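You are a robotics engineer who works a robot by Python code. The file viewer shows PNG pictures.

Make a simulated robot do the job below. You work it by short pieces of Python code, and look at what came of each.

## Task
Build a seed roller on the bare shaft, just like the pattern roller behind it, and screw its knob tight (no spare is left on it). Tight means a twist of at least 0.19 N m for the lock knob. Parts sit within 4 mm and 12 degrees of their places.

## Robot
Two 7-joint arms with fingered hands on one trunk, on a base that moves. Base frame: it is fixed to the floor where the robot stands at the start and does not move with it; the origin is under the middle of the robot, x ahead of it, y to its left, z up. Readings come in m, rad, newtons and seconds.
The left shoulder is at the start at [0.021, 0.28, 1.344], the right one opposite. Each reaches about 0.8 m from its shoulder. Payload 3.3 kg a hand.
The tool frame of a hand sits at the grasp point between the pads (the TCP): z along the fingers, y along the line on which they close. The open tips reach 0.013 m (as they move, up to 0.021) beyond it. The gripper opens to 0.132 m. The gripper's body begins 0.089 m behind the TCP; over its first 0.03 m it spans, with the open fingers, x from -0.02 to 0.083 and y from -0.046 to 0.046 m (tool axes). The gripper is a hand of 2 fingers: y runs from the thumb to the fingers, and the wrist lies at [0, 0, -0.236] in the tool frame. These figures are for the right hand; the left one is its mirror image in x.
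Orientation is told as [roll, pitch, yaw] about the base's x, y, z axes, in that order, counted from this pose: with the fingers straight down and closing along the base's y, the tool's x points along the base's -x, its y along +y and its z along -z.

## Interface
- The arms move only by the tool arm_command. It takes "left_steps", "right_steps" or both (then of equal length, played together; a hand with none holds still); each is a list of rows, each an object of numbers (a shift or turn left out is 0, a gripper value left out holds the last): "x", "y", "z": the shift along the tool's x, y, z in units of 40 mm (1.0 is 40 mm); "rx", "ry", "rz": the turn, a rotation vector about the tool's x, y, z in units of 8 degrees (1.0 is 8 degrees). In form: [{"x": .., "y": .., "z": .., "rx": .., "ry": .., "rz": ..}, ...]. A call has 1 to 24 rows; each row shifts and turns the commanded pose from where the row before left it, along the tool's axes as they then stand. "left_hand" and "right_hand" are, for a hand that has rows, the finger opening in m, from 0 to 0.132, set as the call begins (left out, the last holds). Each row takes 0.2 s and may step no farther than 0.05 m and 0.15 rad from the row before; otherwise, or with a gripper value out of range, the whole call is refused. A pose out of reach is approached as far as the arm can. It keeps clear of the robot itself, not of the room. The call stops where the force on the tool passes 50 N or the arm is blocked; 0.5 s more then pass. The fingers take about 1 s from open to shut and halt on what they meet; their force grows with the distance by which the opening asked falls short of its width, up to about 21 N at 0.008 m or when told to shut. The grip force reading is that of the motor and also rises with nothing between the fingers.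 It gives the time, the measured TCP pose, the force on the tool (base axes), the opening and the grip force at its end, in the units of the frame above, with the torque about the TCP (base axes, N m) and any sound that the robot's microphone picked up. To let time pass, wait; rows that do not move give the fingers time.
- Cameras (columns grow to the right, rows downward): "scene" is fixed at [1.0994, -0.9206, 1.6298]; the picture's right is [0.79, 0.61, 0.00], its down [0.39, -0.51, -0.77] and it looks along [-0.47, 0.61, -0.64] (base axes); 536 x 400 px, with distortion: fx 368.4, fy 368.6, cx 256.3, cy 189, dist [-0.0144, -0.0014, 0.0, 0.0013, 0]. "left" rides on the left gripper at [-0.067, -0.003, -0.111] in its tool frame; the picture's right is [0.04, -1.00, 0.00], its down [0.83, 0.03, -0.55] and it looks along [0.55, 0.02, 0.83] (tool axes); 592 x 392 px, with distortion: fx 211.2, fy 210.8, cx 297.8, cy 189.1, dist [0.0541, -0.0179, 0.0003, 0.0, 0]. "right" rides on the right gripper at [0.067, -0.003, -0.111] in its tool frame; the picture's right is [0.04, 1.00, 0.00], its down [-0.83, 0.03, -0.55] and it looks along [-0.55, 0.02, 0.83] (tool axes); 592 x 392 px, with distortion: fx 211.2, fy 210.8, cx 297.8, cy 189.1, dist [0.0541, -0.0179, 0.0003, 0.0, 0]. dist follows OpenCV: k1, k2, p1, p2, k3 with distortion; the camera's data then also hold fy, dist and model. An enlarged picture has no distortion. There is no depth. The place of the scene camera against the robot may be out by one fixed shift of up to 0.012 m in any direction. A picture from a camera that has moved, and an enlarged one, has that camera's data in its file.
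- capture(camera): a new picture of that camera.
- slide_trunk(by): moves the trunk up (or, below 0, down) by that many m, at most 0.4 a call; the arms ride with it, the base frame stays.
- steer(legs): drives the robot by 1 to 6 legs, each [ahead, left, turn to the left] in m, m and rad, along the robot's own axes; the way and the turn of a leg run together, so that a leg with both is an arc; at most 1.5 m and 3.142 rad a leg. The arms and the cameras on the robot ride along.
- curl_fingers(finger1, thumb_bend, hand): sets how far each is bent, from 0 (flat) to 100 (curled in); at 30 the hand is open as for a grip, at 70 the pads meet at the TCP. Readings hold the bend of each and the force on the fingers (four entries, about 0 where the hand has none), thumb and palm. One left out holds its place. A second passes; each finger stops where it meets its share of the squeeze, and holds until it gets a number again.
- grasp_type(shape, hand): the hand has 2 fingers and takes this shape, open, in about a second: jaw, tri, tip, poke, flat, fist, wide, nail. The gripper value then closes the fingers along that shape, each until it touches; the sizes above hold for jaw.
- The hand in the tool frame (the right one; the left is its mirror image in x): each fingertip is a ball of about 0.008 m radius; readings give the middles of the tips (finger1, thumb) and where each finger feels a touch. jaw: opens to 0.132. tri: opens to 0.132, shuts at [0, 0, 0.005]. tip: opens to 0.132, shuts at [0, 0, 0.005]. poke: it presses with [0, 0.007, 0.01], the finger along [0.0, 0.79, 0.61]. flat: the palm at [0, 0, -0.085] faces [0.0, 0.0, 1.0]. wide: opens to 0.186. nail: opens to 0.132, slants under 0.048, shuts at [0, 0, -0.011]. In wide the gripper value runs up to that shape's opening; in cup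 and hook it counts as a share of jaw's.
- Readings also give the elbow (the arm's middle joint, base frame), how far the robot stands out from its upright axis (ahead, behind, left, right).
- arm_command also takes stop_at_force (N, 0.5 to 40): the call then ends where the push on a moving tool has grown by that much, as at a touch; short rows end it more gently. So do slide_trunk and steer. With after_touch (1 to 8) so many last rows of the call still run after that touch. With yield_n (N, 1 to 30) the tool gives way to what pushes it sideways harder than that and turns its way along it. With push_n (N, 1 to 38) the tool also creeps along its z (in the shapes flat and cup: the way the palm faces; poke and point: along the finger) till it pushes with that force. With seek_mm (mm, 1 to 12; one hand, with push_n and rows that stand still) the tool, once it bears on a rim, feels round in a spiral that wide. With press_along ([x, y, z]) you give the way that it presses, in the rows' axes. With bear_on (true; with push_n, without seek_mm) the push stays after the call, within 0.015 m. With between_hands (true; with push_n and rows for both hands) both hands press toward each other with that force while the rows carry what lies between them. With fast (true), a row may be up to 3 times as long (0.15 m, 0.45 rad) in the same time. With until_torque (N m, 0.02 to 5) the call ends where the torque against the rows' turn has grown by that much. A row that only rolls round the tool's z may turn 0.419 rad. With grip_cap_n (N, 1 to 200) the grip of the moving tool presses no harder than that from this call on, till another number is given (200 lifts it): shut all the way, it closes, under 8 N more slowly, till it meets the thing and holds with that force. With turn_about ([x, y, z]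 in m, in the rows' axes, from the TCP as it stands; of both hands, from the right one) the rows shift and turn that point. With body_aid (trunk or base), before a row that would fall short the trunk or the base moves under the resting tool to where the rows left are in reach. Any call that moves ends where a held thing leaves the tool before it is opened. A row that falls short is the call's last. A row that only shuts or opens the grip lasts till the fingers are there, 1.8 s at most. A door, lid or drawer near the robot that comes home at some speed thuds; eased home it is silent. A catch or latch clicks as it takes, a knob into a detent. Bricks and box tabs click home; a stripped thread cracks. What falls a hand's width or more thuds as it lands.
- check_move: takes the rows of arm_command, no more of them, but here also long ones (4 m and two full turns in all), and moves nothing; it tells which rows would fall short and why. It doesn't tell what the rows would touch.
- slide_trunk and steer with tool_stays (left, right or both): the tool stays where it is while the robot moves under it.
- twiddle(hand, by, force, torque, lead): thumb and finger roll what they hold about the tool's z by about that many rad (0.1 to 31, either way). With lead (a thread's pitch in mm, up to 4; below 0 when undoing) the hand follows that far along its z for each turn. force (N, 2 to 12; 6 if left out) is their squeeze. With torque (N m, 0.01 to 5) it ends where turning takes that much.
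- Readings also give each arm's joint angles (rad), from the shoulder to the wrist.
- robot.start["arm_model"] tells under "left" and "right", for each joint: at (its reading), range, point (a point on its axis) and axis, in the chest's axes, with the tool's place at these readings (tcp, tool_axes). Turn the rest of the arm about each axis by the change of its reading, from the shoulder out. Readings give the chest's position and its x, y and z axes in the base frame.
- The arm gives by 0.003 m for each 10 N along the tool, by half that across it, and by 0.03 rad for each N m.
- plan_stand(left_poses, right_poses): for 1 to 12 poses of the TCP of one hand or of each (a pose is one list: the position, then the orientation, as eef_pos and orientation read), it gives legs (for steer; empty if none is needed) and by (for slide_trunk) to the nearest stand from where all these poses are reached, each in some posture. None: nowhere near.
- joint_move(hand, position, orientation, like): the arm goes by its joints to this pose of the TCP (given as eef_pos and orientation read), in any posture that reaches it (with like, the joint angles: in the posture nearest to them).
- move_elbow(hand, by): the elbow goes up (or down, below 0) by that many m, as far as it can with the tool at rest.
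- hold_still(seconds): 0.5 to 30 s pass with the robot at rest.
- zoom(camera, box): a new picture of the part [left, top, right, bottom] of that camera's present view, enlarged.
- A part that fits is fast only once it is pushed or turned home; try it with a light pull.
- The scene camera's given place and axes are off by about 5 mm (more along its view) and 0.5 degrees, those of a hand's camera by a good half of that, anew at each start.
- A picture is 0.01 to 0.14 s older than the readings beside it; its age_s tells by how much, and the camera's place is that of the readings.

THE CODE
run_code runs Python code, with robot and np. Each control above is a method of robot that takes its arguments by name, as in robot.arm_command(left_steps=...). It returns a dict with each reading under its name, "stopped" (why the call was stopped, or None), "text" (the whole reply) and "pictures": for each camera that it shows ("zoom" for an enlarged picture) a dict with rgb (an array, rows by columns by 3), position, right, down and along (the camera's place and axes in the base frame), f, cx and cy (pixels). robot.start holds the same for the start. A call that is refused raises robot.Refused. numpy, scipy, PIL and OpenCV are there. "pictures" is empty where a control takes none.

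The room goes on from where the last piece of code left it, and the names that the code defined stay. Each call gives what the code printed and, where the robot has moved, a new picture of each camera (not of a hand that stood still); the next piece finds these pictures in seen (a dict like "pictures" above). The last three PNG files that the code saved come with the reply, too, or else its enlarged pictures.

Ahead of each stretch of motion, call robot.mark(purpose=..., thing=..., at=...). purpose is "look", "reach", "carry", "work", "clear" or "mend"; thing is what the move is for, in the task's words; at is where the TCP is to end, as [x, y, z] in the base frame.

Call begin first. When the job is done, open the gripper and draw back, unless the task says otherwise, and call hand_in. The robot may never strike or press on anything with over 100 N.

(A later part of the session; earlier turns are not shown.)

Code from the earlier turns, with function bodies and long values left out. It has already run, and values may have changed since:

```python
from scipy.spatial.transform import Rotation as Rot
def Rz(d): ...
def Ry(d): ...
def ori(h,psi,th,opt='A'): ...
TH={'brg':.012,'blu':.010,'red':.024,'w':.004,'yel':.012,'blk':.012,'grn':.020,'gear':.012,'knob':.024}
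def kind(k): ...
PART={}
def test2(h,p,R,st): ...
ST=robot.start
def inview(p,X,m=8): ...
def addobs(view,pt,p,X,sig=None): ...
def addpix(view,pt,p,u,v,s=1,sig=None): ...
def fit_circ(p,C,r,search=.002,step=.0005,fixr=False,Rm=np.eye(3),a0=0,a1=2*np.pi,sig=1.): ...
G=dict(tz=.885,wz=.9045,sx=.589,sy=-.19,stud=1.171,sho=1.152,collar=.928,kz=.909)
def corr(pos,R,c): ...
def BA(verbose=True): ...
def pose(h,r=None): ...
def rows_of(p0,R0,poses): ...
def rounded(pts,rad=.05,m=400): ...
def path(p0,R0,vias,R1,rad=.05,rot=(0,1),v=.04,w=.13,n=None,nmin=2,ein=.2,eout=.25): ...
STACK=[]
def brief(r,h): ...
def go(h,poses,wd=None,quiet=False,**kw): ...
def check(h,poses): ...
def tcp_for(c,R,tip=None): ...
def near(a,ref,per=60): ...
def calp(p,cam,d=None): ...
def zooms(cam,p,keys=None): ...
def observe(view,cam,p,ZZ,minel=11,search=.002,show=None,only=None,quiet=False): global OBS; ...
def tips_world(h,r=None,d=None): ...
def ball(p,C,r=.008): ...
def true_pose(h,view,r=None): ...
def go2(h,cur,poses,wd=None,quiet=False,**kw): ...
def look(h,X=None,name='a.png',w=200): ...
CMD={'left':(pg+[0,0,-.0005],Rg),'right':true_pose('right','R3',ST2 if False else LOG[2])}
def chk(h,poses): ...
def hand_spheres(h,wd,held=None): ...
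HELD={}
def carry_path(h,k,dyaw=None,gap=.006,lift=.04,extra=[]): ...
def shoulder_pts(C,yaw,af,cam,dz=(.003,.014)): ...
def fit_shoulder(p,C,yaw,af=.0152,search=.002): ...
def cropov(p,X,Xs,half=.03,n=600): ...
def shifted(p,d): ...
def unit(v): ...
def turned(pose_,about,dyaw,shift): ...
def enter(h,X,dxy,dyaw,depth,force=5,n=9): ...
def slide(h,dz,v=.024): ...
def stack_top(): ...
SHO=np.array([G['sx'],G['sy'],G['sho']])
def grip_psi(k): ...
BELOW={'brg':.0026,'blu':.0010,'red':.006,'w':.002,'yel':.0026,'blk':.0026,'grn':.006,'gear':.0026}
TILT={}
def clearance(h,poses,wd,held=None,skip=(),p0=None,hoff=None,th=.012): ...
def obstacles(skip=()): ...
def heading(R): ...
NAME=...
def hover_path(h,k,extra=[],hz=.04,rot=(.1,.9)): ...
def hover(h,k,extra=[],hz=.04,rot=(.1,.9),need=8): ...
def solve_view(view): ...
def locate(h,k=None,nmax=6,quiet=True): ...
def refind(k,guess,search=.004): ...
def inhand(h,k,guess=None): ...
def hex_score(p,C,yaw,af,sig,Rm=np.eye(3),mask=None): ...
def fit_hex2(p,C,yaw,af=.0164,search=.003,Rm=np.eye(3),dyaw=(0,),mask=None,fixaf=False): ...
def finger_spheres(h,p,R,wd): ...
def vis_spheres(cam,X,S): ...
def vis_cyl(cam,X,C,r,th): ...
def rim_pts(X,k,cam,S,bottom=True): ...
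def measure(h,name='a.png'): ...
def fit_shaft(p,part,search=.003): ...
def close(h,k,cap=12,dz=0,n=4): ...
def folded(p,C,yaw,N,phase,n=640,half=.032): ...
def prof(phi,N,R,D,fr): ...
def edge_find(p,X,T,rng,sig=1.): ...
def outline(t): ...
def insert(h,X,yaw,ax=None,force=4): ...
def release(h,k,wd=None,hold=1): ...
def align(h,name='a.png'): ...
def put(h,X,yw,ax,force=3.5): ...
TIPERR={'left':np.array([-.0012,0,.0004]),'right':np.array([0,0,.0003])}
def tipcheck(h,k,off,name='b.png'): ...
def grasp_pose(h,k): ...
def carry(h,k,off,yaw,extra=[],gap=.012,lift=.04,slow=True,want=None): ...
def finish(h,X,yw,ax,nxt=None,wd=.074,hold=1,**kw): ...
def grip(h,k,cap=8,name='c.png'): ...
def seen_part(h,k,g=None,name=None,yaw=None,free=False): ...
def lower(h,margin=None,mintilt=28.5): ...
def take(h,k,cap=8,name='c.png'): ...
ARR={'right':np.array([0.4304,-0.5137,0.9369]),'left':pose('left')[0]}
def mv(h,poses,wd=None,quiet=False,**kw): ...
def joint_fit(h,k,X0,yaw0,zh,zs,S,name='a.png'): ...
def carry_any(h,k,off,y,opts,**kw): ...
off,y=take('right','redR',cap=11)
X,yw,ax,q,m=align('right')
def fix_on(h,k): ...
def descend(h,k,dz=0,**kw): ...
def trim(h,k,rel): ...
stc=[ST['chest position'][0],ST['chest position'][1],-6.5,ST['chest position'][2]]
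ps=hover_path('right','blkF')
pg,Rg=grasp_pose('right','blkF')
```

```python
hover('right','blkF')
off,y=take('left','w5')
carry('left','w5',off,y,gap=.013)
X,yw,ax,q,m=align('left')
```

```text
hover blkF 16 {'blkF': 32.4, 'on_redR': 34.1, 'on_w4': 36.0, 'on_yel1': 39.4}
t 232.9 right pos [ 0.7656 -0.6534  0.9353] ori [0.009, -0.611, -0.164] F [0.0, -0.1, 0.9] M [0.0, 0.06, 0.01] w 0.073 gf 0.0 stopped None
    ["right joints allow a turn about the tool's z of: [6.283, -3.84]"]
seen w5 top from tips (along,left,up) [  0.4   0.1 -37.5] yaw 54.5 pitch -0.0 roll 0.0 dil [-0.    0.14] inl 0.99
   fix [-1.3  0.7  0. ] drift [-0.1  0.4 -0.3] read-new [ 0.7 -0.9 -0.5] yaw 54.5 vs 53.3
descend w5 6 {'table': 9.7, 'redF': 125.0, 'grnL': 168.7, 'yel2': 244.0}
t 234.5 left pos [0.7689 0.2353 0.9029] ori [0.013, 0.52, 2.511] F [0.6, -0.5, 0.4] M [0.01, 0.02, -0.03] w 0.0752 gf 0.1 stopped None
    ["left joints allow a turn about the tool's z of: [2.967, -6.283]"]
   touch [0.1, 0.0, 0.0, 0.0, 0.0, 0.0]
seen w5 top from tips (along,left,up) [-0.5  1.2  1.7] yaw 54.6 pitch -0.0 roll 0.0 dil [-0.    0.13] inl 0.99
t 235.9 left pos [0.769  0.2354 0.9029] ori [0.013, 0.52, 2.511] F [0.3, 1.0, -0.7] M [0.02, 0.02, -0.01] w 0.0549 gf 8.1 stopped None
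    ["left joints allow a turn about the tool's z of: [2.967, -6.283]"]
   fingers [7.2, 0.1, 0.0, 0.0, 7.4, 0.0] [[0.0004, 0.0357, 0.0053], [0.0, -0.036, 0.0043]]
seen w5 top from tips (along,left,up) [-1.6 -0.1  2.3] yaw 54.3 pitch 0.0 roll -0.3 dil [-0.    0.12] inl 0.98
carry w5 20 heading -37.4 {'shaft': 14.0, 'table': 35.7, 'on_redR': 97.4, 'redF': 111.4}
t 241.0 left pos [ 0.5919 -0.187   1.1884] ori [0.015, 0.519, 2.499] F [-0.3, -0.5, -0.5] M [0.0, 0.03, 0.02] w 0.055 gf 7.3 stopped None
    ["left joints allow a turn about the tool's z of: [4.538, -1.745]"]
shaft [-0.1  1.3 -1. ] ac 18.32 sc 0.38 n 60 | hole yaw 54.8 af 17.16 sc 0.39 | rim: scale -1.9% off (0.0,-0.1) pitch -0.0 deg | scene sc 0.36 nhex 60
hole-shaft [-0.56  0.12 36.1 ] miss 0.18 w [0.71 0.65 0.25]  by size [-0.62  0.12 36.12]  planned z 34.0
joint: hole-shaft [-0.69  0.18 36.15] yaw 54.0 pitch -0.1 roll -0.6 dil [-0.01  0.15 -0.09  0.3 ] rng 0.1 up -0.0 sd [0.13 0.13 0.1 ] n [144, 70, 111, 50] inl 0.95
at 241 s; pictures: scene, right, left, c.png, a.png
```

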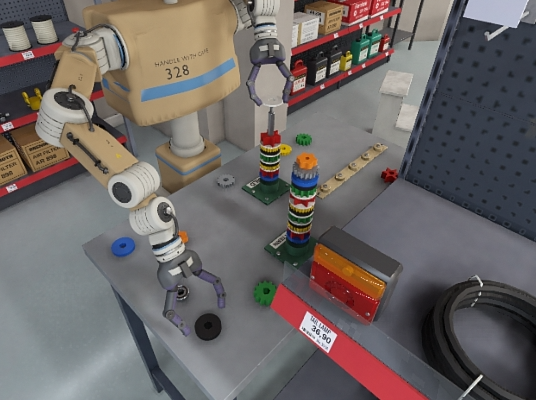

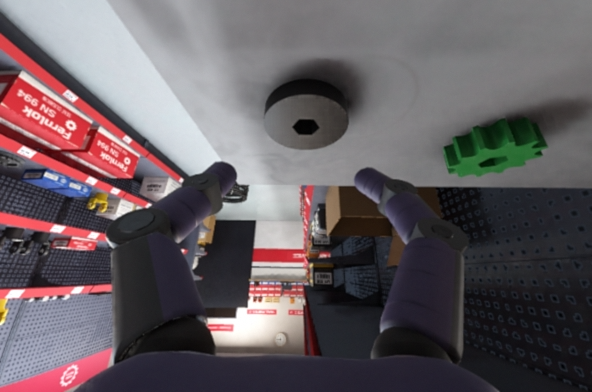

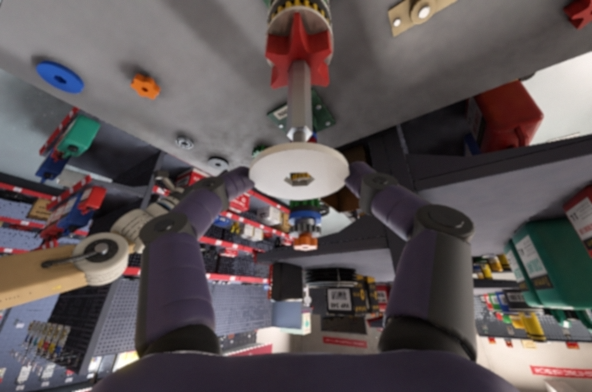

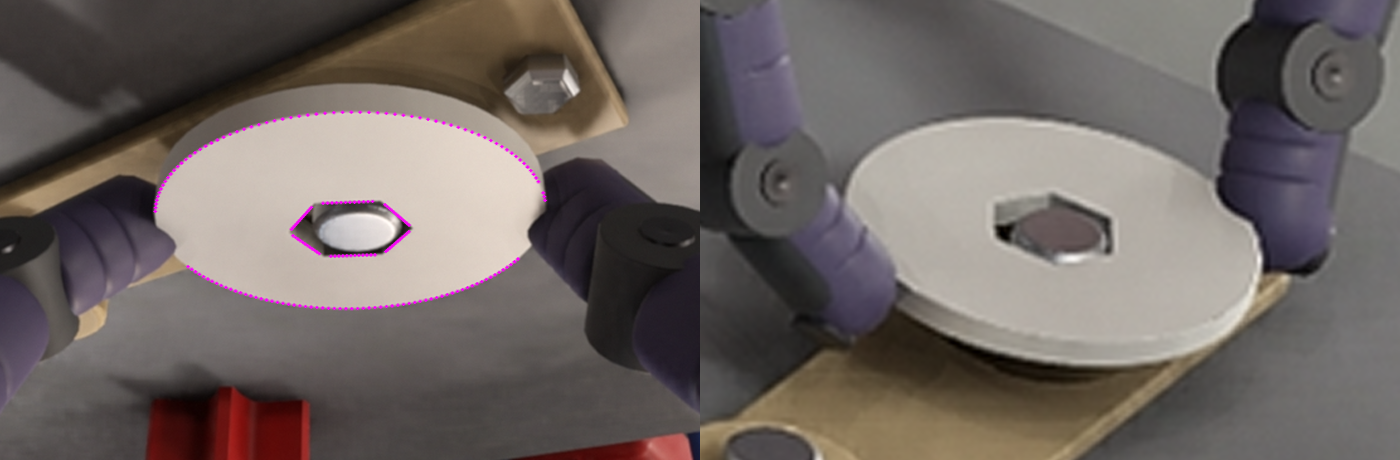

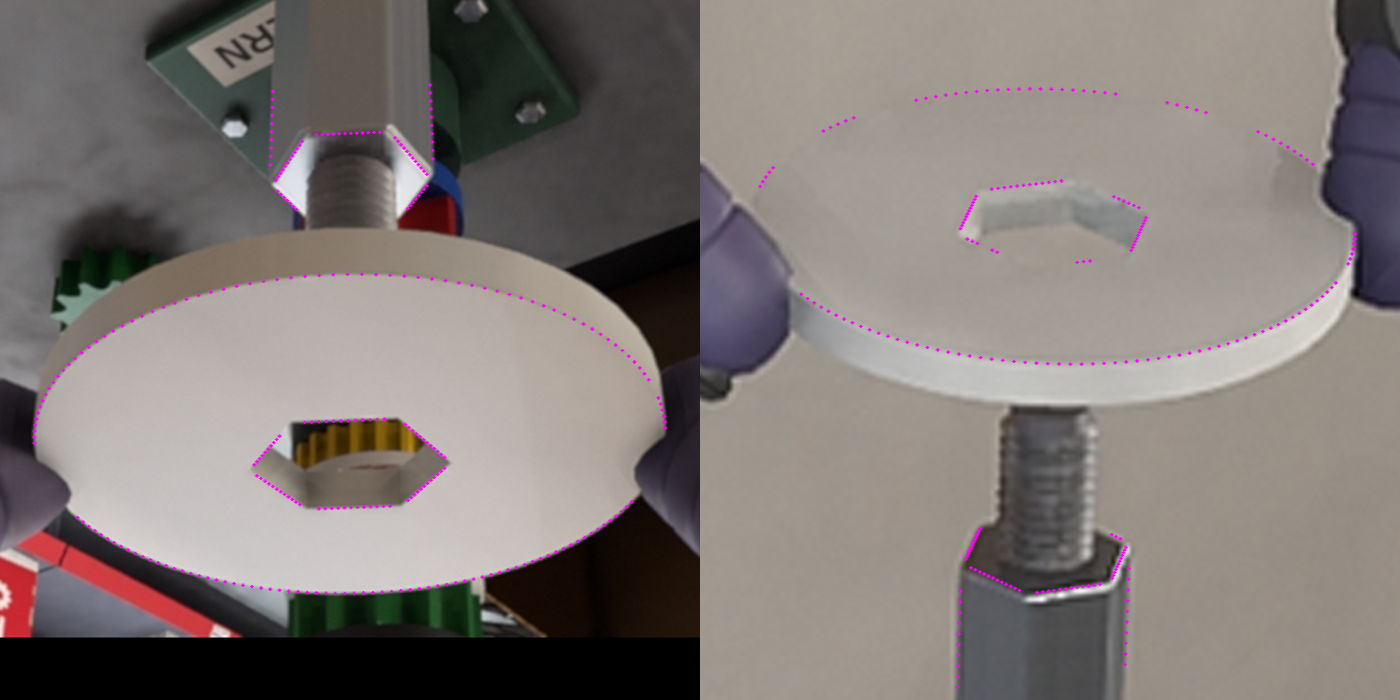

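```python
def hover_any(h,k,opts,**kw):
    t=ST['time']
    for ex in opts:
        try: return hover(h,k,extra=[np.array(e,float) for e in ex],**kw)
        except AssertionError:
            if ST['time']!=t: raise
    raise RuntimeError('no way found')
finish('left',X,yw,ax,None)
hover_any('left','grnL',[[],[[.575,-.02,1.02]],[[.59,-.03,1.0]]])
off,y=take('left','grnL',cap=9)
carry_any('left','grnL',off,y,[[[.60,0,1.02]],[[.63,0,1.0]]],gap=.011,want=-30)
X,yw,ax,q,m=align('left')
```

```text
t 242.9 left pos [ 0.5927 -0.189   1.1504] ori [0.0, 0.519, 2.481] F [1.2, 0.3, 0.1] M [-0.01, 0.0, 0.01] w 0.055 gf 7.7 stopped None
    ["left joints allow a turn about the tool's z of: [4.538, -1.571]"]
lower 0.0621 4 {'on_redR': 9.5, 'shaft': 18.2, 'on_w4': 19.6, 'on_yel1': 23.7}
t 244.1 left pos [ 0.5914 -0.1878  1.0881] ori [0.0, 0.519, 2.48] F [0.5, 0.3, 0.9] M [0.01, 0.02, 0.05] w 0.055 gf 8.2 stopped None
    ["left joints allow a turn about the tool's z of: [4.538, -1.571]"]
   fingers [7.0, 0.1, 0.0, 0.1, 7.6, 0.0]
release 5 {'on_w5': 6.6, 'on_redR': 18.8, 'shaft': 21.7, 'on_w4': 22.8}
t 246.8 left pos [ 0.5435 -0.151   1.1229] ori [0.0, 0.519, 2.481] F [-0.5, 0.5, 0.2] M [-0.03, 0.02, 0.0] w 0.0734 gf 0.1 stopped None
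    ["left joints allow a turn about the tool's z of: [4.538, -1.396]"]
hover grnL 10 {'grnL': 31.3, 'on_w5': 45.2, 'table': 48.0, 'yel2': 50.1}
left hand would fall short: row 3, 4, 5, 6, 7, 8, 9 (row 3: joint 4 at its end (1 is at the shoulder); short by 0.015 m and 0.0 rad; another posture of the arm reaches the last pose; with body_aid the robot looks for a place from which the rows are in reach)
hover grnL 10 {'grnL': 31.3, 'on_w5': 37.8, 'table': 48.0, 'on_w4': 48.3}
t 249.8 left pos [0.5286 0.1149 0.9424] ori [0.002, 0.515, 2.361] F [0.0, 0.4, 0.0] M [0.01, 0.0, -0.01] w 0.0693 gf 0.0 stopped None
    ["left joints allow a turn about the tool's z of: [2.967, -2.967]"]
seen grnL top from tips (along,left,up) [  0.1   0.5 -36.9] yaw 60.3 pitch 0.0 roll 0.0 dil [-0.15  0.02] inl 0.98
   fix [-1.3  0.5  1.4] drift [0. 0. 0.] read-new [-0.7 -0.6  0.1] yaw 60.3 vs 60.1
descend grnL 6 {'table': 8.0, 'yel2': 31.4, 'plate': 209.7, 'on_blu1': 248.0}
t 251.3 left pos [0.5305 0.1135 0.9001] ori [0.002, 0.515, 2.361] F [-0.5, -0.8, 0.4] M [0.04, 0.02, 0.01] w 0.0693 gf 0.1 stopped None
    ["left joints allow a turn about the tool's z of: [2.793, -3.142]"]
   touch [0.0, 0.0, 0.1, 0.0, 0.1, 0.0]
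seen grnL top from tips (along,left,up) [-1.5  0.7  4.9] yaw 60.4 pitch -0.0 roll -0.0 dil [-0.16  0.  ] inl 0.98
t 252.9 left pos [0.5305 0.1134 0.9002] ori [0.002, 0.515, 2.361] F [0.1, 0.5, -0.7] M [0.0, -0.02, -0.03] w 0.045 gf 9.1 stopped None
    ["left joints allow a turn about the tool's z of: [2.793, -3.142]"]
   fingers [8.5, 0.1, 0.0, 0.0, 8.4, 0.0] [[0.0003, 0.0306, 0.005], [0.0006, -0.0297, 0.0043]]
seen grnL top from tips (along,left,up) [-0.6 -0.9  5.2] yaw 60.9 pitch -1.6 roll 0.4 dil [-0.13  0.02] inl 0.99
carry grnL 18 heading -52.2 {'shaft': 12.0, 'table': 26.9, 'yel2': 44.1, 'on_w5': 74.2}
t 257.7 left pos [ 0.5913 -0.1861  1.1986] ori [0.008, 0.526, 2.238] F [0.8, -0.8, -0.3] M [0.01, 0.02, -0.01] w 0.0434 gf 9.4 stopped None
    ["left joints allow a turn about the tool's z of: [4.189, -2.094]"]
shaft [0.6 0.3 0.1] ac 18.10 sc 0.24 n 29 | hole yaw 56.3 af 16.83 sc 0.29 |  | scene sc 0.21 nhex 60
hole-shaft [-1.84  1.86 46.69] miss -0.12 w [0.81 0.58 0.03]  by size [-1.84  1.9  46.71]  planned z 48.0
joint: hole-shaft [-1.01  0.1  46.84] yaw 53.5 pitch -8.5 roll 0.2 dil [-0.01  0.03 -0.07 -0.06] rng -0.5 up 0.0 sd [0.13 0.17 0.11] n [135, 72, 166, 72] inl 0.94
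at 258 s; pictures: scene, left, b.png, c.png, a.png
```

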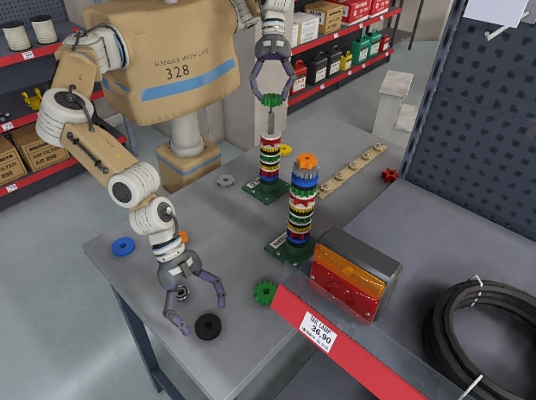

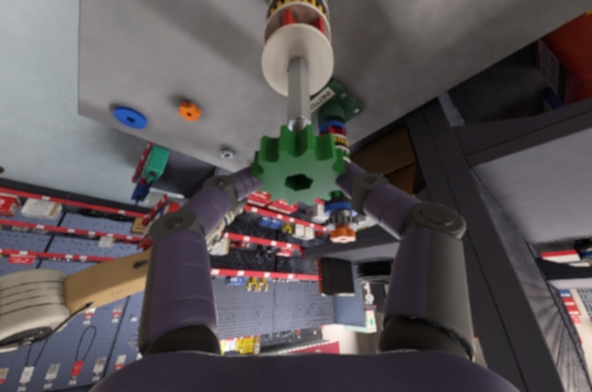

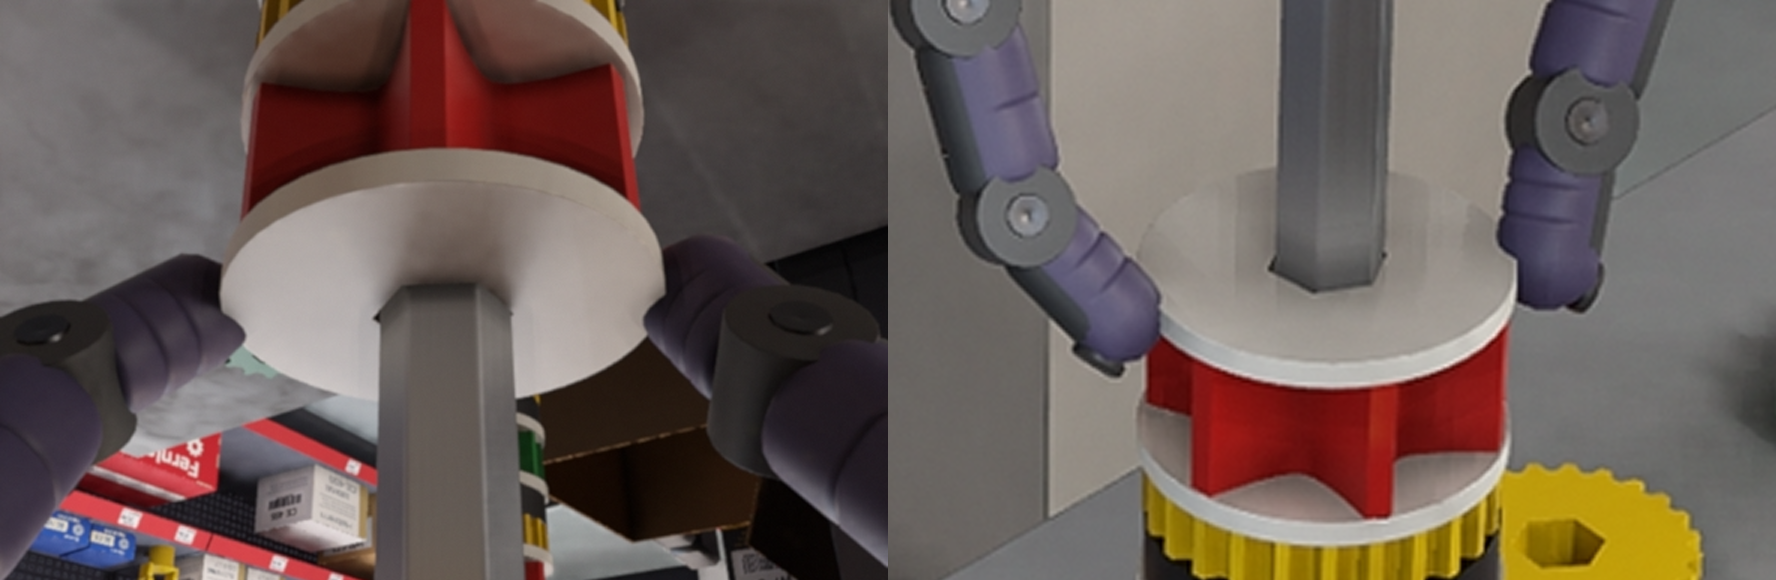

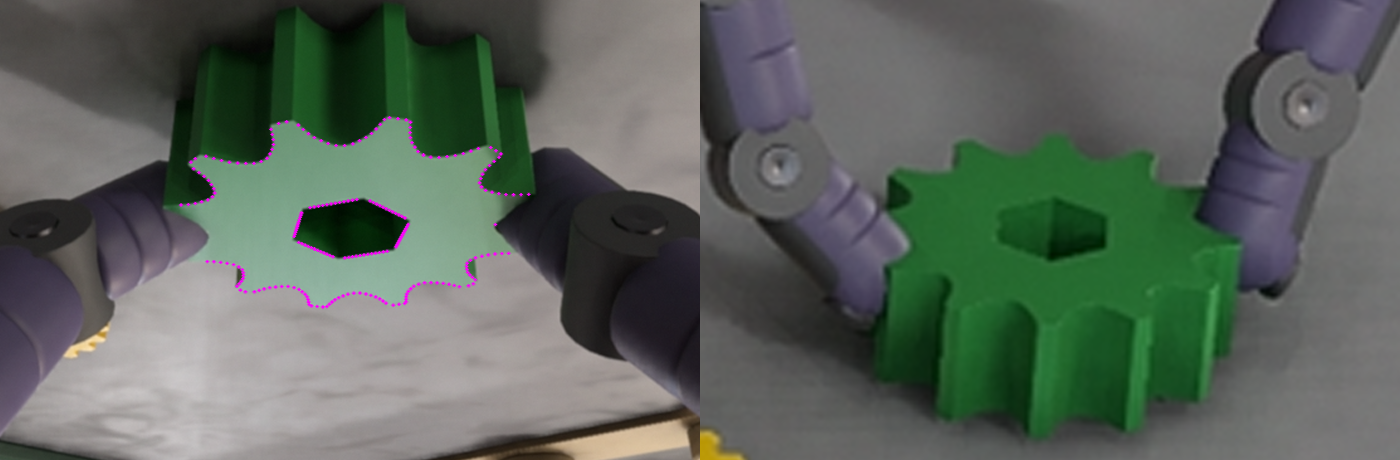

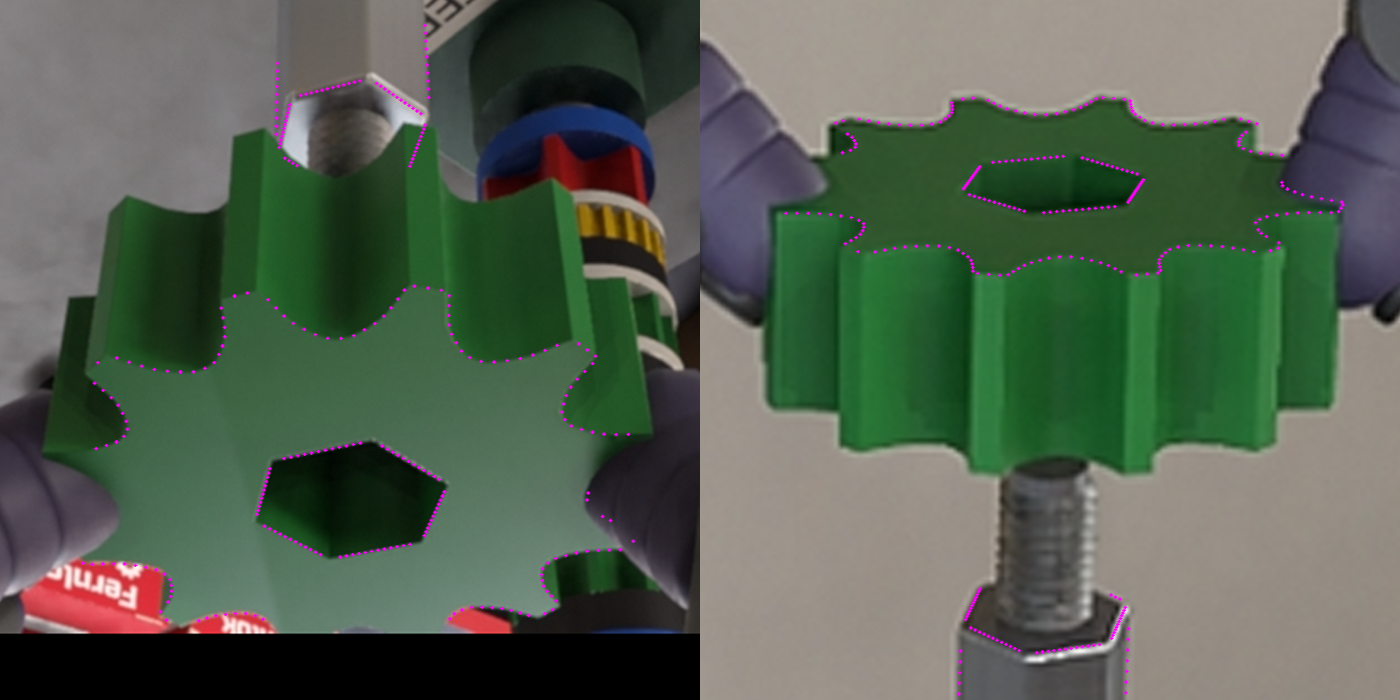

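```python
def insert(h,X,yaw,ax=None,force=4):
    k=HELD[h]['k']; th=TH[kind(k)]; depth=(X[2]-SHO[2])-th+min(max(th,.006),.012)
    if kind(k)=='gear': depth=X[2]-(stack_top()+th)-.002
    D=Rz(G['syaw']-yaw)
    if ax is not None: D=D@Rot.from_rotvec(np.cross(ax,[0,0,1.])).as_matrix()
    p,R=CMD[h]; sh=np.r_[(SHO-X)[:2],0]; b=(X+D@(p-X)+sh,D@R); n=max(4,int(np.ceil(depth/.0048)))
    ps=[(b[0]-[0,0,depth*(i+1)/n],b[1]) for i in range(n)]
    rv=Rot.from_matrix(D).as_rotvec()
    if np.linalg.norm(rv)>.06:
        pre=[]
        for f in(.4,.8):
            Df=Rot.from_rotvec(rv*f).as_matrix(); pre.append((X+Df@(p-X)+sh*f-[0,0,.002*f],Df@R))
        ps=pre+ps
    HELD[h].update(base=b,top=X[2],X=X.copy())
    r=mv(h,ps,stop_at_force=force)
    if r['stopped'] is None: HELD[h]['ztop']=X[2]-depth
    return r
ok=put('left',X,yw,ax)
p,z,s=look('left')
```

```text
t 260.3 left pos [ 0.5938 -0.1859  1.1595] ori [0.007, 0.374, 2.237] F [0.2, -0.5, 0.0] M [-0.01, 0.0, 0.02] w 0.0434 gf 9.2 stopped None
    ["left joints allow a turn about the tool's z of: [4.189, -2.094]"]
lower 0.0538 3 {'on_w5': 9.5, 'shaft': 11.0, 'on_redR': 15.9, 'on_w4': 37.5}
t 261.4 left pos [ 0.5927 -0.1871  1.1063] ori [0.007, 0.374, 2.237] F [-0.8, -1.2, 2.3] M [-0.05, 0.05, 0.0] w 0.0408 gf 9.2 stopped None
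    ["left joints allow a turn about the tool's z of: [4.189, -2.094]"]
   fingers [7.1, 0.1, 0.0, 0.1, 6.1, 0.1]
at 261 s; pictures: scene, left, a.png
```

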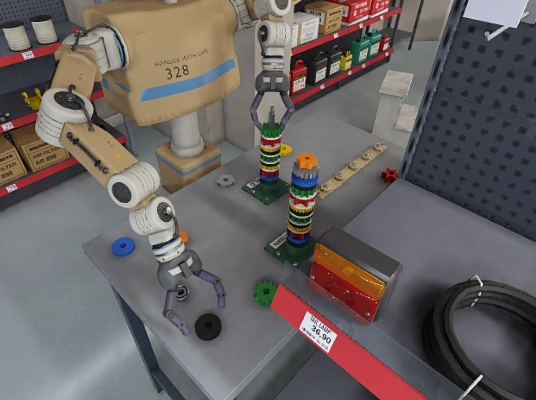

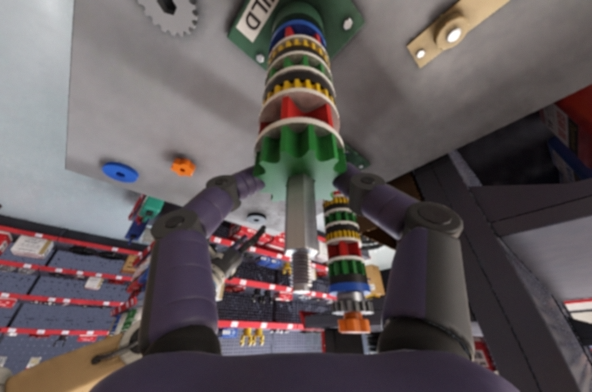

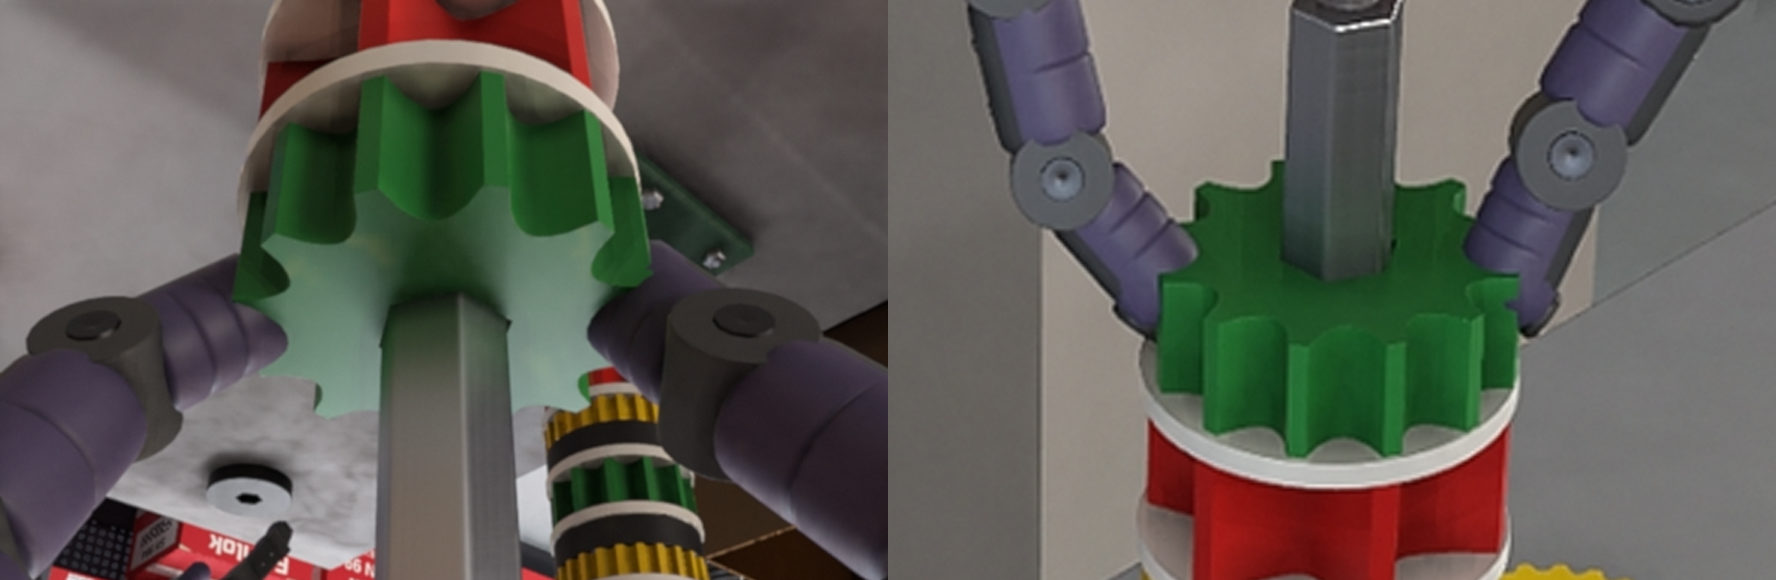

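```python
STACK.append('grnL'); h='left'; p0,R0_=CMD[h]; hd_=heading(R0_)
p1=p0-hd_*.06+[0,0,.035]; p2=np.array([.525,-.045,1.185]); R2=ori('left',-58,28)
ps=[(p0,R0_)]*2+path(p0,R0_,[p1,p2],R2,v=.032,ein=.4,rot=(.3,1)); cl=clearance(h,ps,.074); print(cl)
assert min(cl.values())>5 and chk(h,ps)
robot.mark(purpose='clear',thing='green seed wheel on the shaft',at=[float(x) for x in p2]); HELD.pop(h,None)
mv(h,ps,wd=.074)
off,y=take('right','blkF')
carry_any('right','blkF',off,y,[[],[[.62,-.45,1.05]]])
X,yw,ax,q,m=align('right')
```

```text
{'on_grnL': 11.3, 'on_w5': 14.2, 'shaft': 23.7, 'on_redR': 25.4}
t 265.2 left pos [ 0.5245 -0.0435  1.1873] ori [0.002, 0.487, 2.13] F [0.6, 0.4, -0.7] M [-0.01, -0.03, 0.02] w 0.0746 gf 0.1 stopped None
    ["left joints allow a turn about the tool's z of: [3.84, -1.92]"]
seen blkF top from tips (along,left,up) [ -0.3   4.8 -38.1] yaw 21.4 pitch 0.0 roll 0.0 dil [-0.    0.19] inl 0.96
   fix [-1.1 -4.4  1.9] drift [-0.5 -0.9 -0.3] read-new [ 0.8  0.3 -0.9] yaw 21.4 vs 20.9
descend blkF 6 {'table': 1.2, 'brgR': 30.2, 'grnF': 62.1, 'knob': 124.2}
t 266.6 right pos [ 0.7657 -0.6493  0.8936] ori [0.011, -0.61, -0.166] F [-1.2, -1.3, 1.1] M [0.03, -0.05, -0.02] w 0.0729 gf 0.0 stopped None
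    ["right joints allow a turn about the tool's z of: [6.283, -3.84]"]
   touch [1.0, 0.0, 0.1, 0.0, 0.7, 0.0]
seen blkF top from tips (along,left,up) [0.4 0.6 4.5] yaw 21.4 pitch 0.0 roll 0.0 dil [-0.    0.14] inl 0.97
t 267.7 right pos [ 0.7659 -0.6495  0.8938] ori [0.007, -0.61, -0.165] F [0.0, -1.0, 3.6] M [-0.12, 0.0, 0.01] w 0.0538 gf 8.3 stopped None
    ["right joints allow a turn about the tool's z of: [6.283, -3.84]"]
   fingers [6.6, 0.1, 0.0, 0.0, 9.1, 0.0] [[-0.0003, 0.0336, 0.0045], [0.0003, -0.0349, 0.0043]]
seen blkF top from tips (along,left,up) [ 0.  -0.4  4.4] yaw 22.2 pitch 0.0 roll 0.2 dil [-0.    0.14] inl 0.99
carry blkF 22 heading 22.3 {'shaft': 13.0, 'table': 25.9, 'brgR': 54.9, 'pattern': 75.0}
t 273.1 right pos [ 0.5931 -0.1897  1.1897] ori [0.009, -0.612, 0.385] F [0.3, -0.4, -0.5] M [0.0, -0.01, 0.02] w 0.0526 gf 7.7 stopped None
    ["right joints allow a turn about the tool's z of: [1.571, -4.712]"]
shaft [-0.2  0.  -0.3] ac 18.46 sc 0.27 n 59 | hole yaw 54.1 af 17.03 sc 0.50 | rim: scale -0.8% off (0.2,-0.0) pitch -0.2 deg | scene sc 0.79 nhex 60
hole-shaft [ 1.13  0.46 37.91] miss -0.79 w [0.14 0.58 0.8 ]  by size [ 0.73  0.49 38.45]  planned z 41.0
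joint: hole-shaft [ 0.91  0.47 37.51] yaw 53.9 pitch -0.0 roll 0.2 dil [ 0.01  0.11 -0.1   0.  ] rng 1.1 up -0.6 sd [0.13 0.08 0.1 ] n [140, 72, 93, 67] inl 0.93
at 273 s; pictures: scene, right, left, c.png, a.png
```

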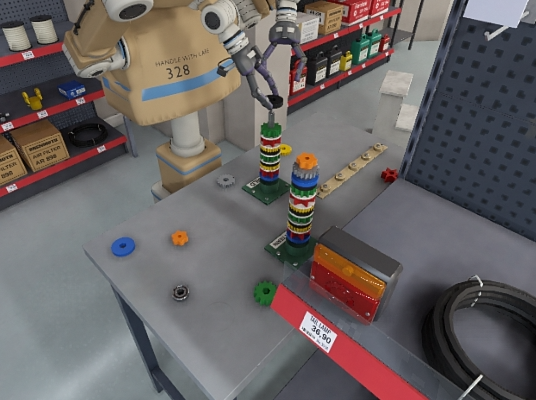

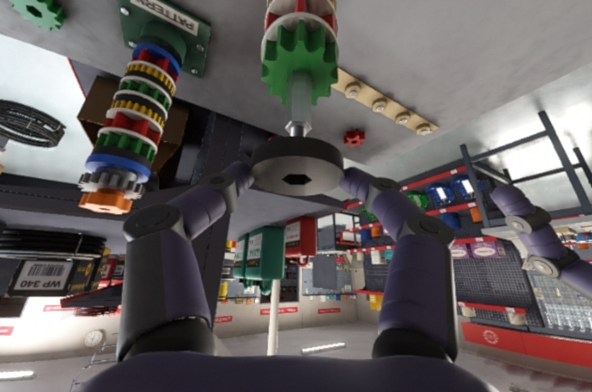

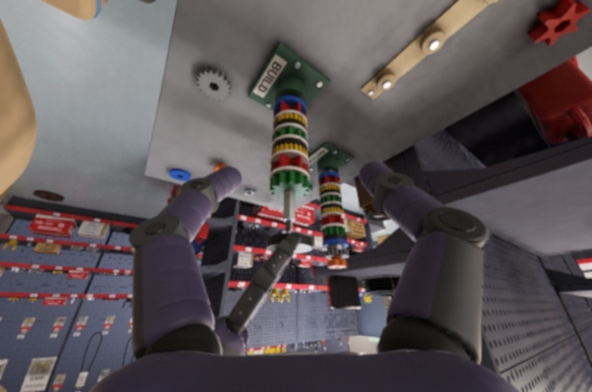

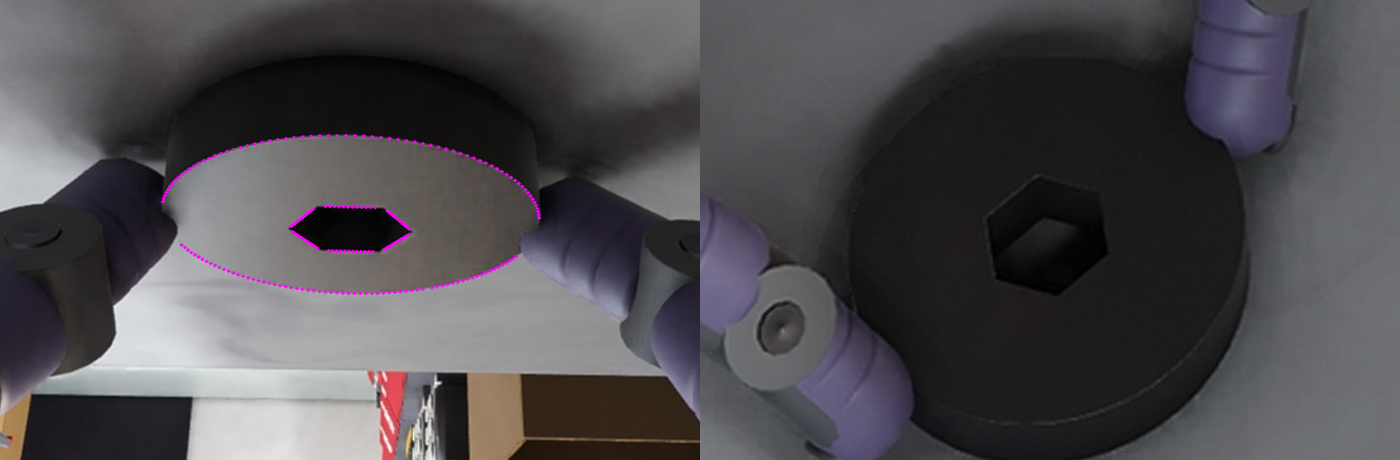

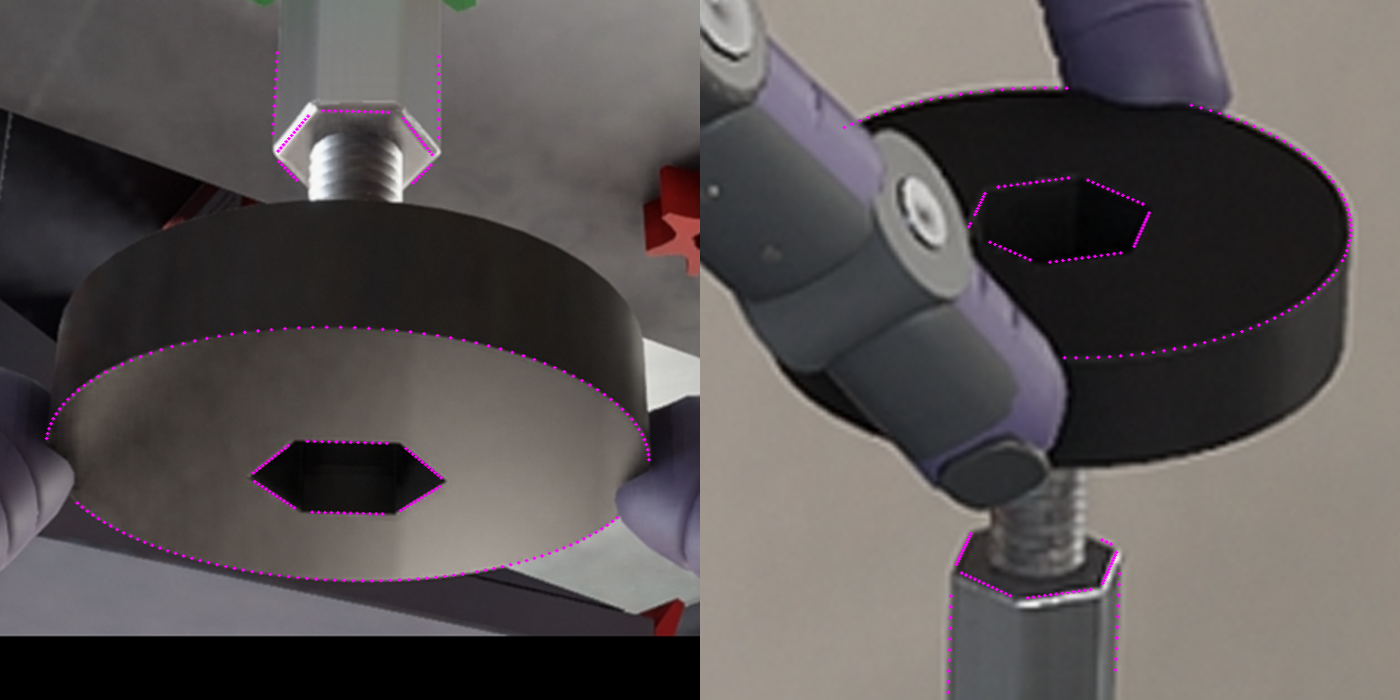

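```python
TILT.update(blu2=37,brgR=35,gear=33); BELOW.update(blu=.0024,brg=.0030,gear=.0030)
finish('right',X,yw,ax,None)
hover_any('right','blu2',[[[.56,-.45,1.02]],[[.58,-.5,1.0]]],rot=(.3,.95))
fix_on('right','blu2'); r=descend('right','blu2'); print(r['right_finger forces'])
off,y,rel=seen_part('right','blu2',name='c.png')
```

```text
t 275.2 right pos [ 0.5897 -0.1878  1.1543] ori [0.006, -0.608, 0.374] F [-0.5, -0.9, -0.8] M [0.02, 0.01, -0.02] w 0.0526 gf 7.9 stopped None
    ["right joints allow a turn about the tool's z of: [1.571, -4.712]"]
lower 0.0338 2 {'on_grnL': 8.1, 'shaft': 17.0, 'on_w5': 24.8, 'on_redR': 32.0}
t 276.1 right pos [ 0.591  -0.1896  1.1209] ori [0.005, -0.61, 0.377] F [0.8, 0.4, 2.7] M [0.01, -0.02, 0.01] w 0.0526 gf 8.4 stopped None
    ["right joints allow a turn about the tool's z of: [1.571, -4.712]"]
   fingers [7.1, 0.0, 0.0, 0.0, 7.1, 0.0]
release 5 {'on_blkF': 7.7, 'on_grnL': 16.2, 'on_w5': 27.7, 'shaft': 27.7}
t 278.5 right pos [ 0.5326 -0.2141  1.1558] ori [0.007, -0.611, 0.375] F [0.2, -0.1, -0.2] M [-0.05, 0.0, 0.03] w 0.074 gf 0.1 stopped None
    ["right joints allow a turn about the tool's z of: [1.222, -4.712]"]
hover blu2 15 {'blu2': 32.4, 'on_blkF': 39.0, 'table': 39.1, 'on_grnL': 47.8}
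t 282.5 right pos [ 0.4304 -0.6225  0.933 ] ori [0.008, -0.642, 0.02] F [0.1, 0.6, -0.2] M [0.0, 0.0, -0.02] w 0.0761 gf 0.1 stopped None
    ["right joints allow a turn about the tool's z of: [3.142, -2.793]"]
seen blu2 top from tips (along,left,up) [  0.2   0.3 -38.6] yaw 31.3 pitch 0.0 roll -0.0 dil [-0.    0.22] inl 1.00
   fix [-0.9 -0.3  2.4] drift [0. 0. 0.] read-new [ 1.   0.5 -1.6] yaw 31.3 vs 31.5
descend blu2 6 {'table': -0.9, 'knob': 92.2, 'brgR': 200.2, 'gear': 283.3}
t 284.0 right pos [ 0.4312 -0.6221  0.8929] ori [0.006, -0.65, 0.021] F [-1.1, -0.4, 10.1] M [0.0, -0.04, 0.0] w 0.0755 gf 0.1 stopped None
    ["right joints allow a turn about the tool's z of: [3.142, -2.793]"]
[5.3, 0.2, 0.0, 0.1, 5.2, 0.0]
seen blu2 top from tips (along,left,up) [-1.7  0.2  1.6] yaw 31.4 pitch 0.1 roll 0.0 dil [-0.    0.19] inl 0.99
at 284 s; pictures: scene, right, b.png, c.png
```

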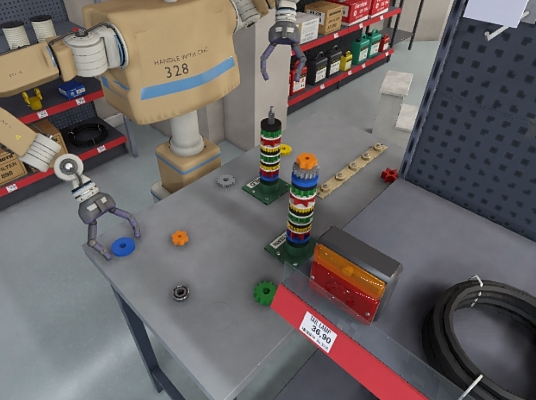

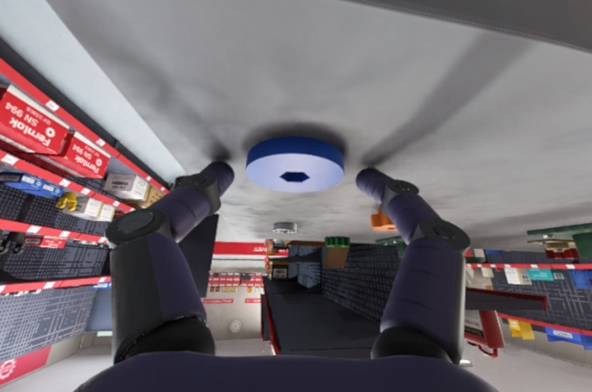

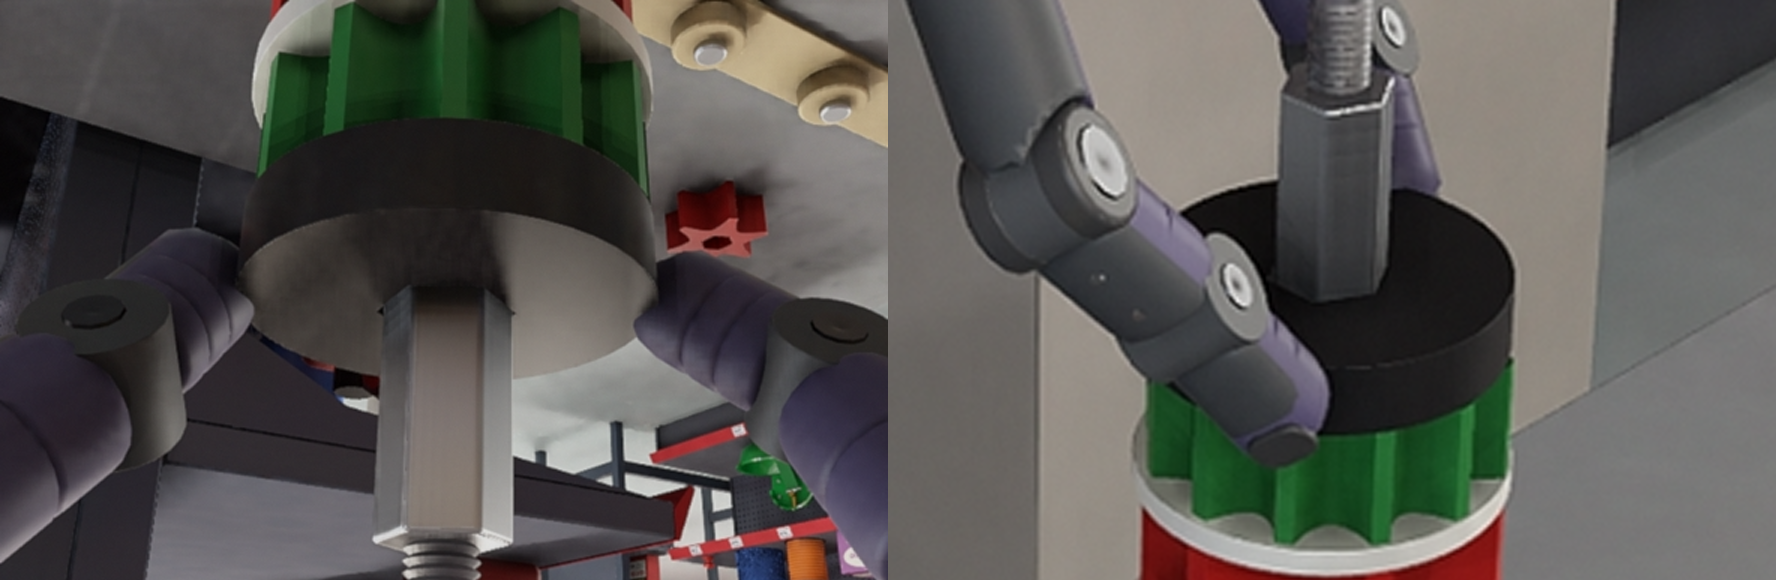

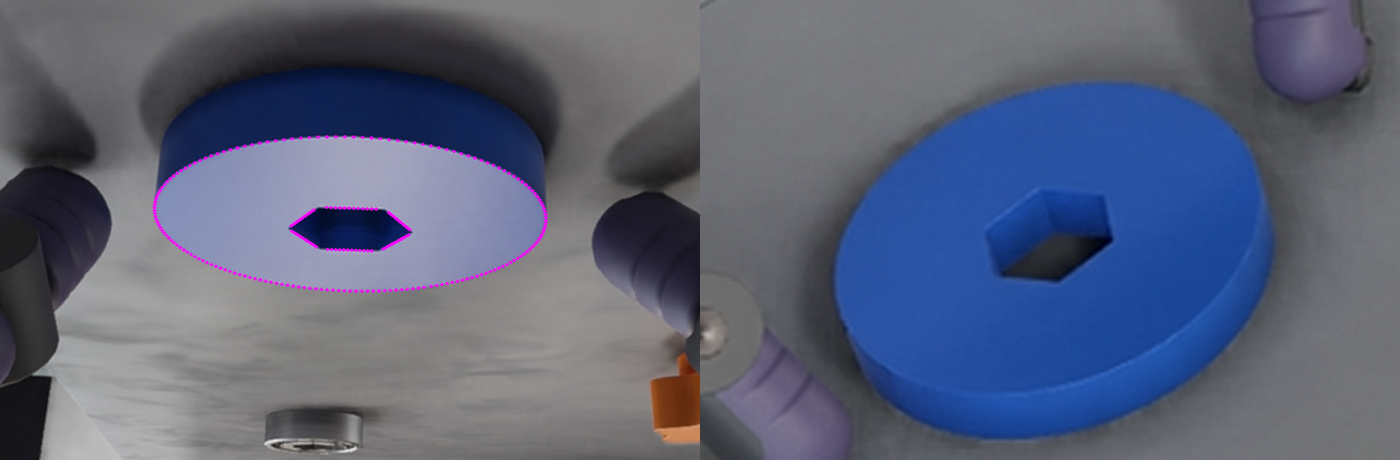

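```python
print(STACK, stack_top())
print(PART)
```

```text
['brgL', 'blu1', 'redL', 'w1', 'yelR', 'blkL', 'w2', 'grnR', 'w3', 'blkR', 'yel1', 'w4', 'redR', 'w5', 'grnL', 'blkF'] 1.1165
{'gear': {'c': array([ 0.4642, -0.2466,  0.8926]), 'yaw': 21.5}, 'brgL': {'c': array([ 0.4707, -0.1601,  0.8926]), 'yaw': 36.4}, 'yel1': {'c': array([ 0.4851, -0.0885,  0.8926]), 'yaw': 21.7}, 'yel2': {'c': array([0.5082, 0.015 , 0.8926]), 'yaw': 44.8}, 'grnL': {'c': array([0.5324, 0.1132, 0.9006]), 'yaw': 60.1}, 'blkL': {'c': array([0.6502, 0.1498, 0.8926]), 'yaw': 39.4}, 'w1': {'c': array([ 0.7359, -0.0835,  0.9008]), 'yaw': 44.9}, 'w2': {'c': array([ 0.7449, -0.004 ,  0.9008]), 'yaw': 35.7}, 'w3': {'c': array([0.7536, 0.0756, 0.9008]), 'yaw': 50.1}, 'w4': {'c': array([0.7627, 0.155 , 0.9008]), 'yaw': 40.0}, 'w5': {'c': array([0.7715, 0.2343, 0.9008]), 'yaw': 53.3}, 'redF': {'c': array([0.8743, 0.1012, 0.9046]), 'yaw': np.float64(49.06218222470446)}, 'redL': {'c': array([0.6345, 0.0225, 0.9046]), 'yaw': 45.7}, 'blu2': {'c': array([ 0.4334, -0.6226,  0.8906]), 'yaw': 31.5}, 'blkR': {'c': array([ 0.4298, -0.509 ,  0.8926]), 'yaw': 17.6}, 'knob': {'c': array([ 0.5361, -0.5133,  0.9025]), 'yaw': 29.0}, 'redR': {'c': array([ 0.5692, -0.6303,  0.9046]), 'yaw': 25.3}, 'brgR': {'c': array([ 0.6592, -0.6281,  0.8926]), 'yaw': 59.9}, 'yelR': {'c': array([ 0.7071, -0.5457,  0.8926]), 'yaw': 30.6}, 'blkF': {'c': array([ 0.7687, -0.6497,  0.8926]), 'yaw': 20.9}, 'blu1': {'c': array([ 0.5344, -0.3887,  0.8906]), 'yaw': 18.3}, 'grnR': {'c': array([ 0.6479, -0.4   ,  0.9006]), 'yaw': 43.6}, 'grnF': {'c': array([ 0.8187, -0.5063,  0.9006]), 'yaw': np.float64(42.673300665570196)}}
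at 284 s; pictures: none, as the robot has not moved
```

```python
robot.mark(purpose='reach',thing='blue end disc',at=[float(x) for x in CMD['right'][0]])
off,y,rel=grip('right','blu2',cap=8)
print(ST['right_gripper_width'],ST['right_grip_force'],ST['right_ft_force'],pose('right')[0],CMD['right'][0])
```

```text
t 285.1 right pos [ 0.433  -0.6216  0.8936] ori [0.004, -0.651, 0.022] F [0.7, -0.1, 9.9] M [-0.13, -0.05, 0.02] w 0.0559 gf 7.8 stopped None
    ["right joints allow a turn about the tool's z of: [3.142, -2.618]"]
   fingers [9.1, 0.0, 0.0, 0.1, 11.2, 0.0] [[0.0002, 0.0359, 0.0053], [0.0, -0.037, 0.0044]]
seen blu2 top from tips (along,left,up) [-3.2  0.9  0.6] yaw 31.2 pitch -0.0 roll -0.0 dil [-0.    0.19] inl 1.00
0.0559 7.8 [0.7, -0.1, 9.9] [ 0.433  -0.6216  0.8936] [ 0.4304 -0.6227  0.8922]
at 285 s; pictures: scene, right, c.png
```

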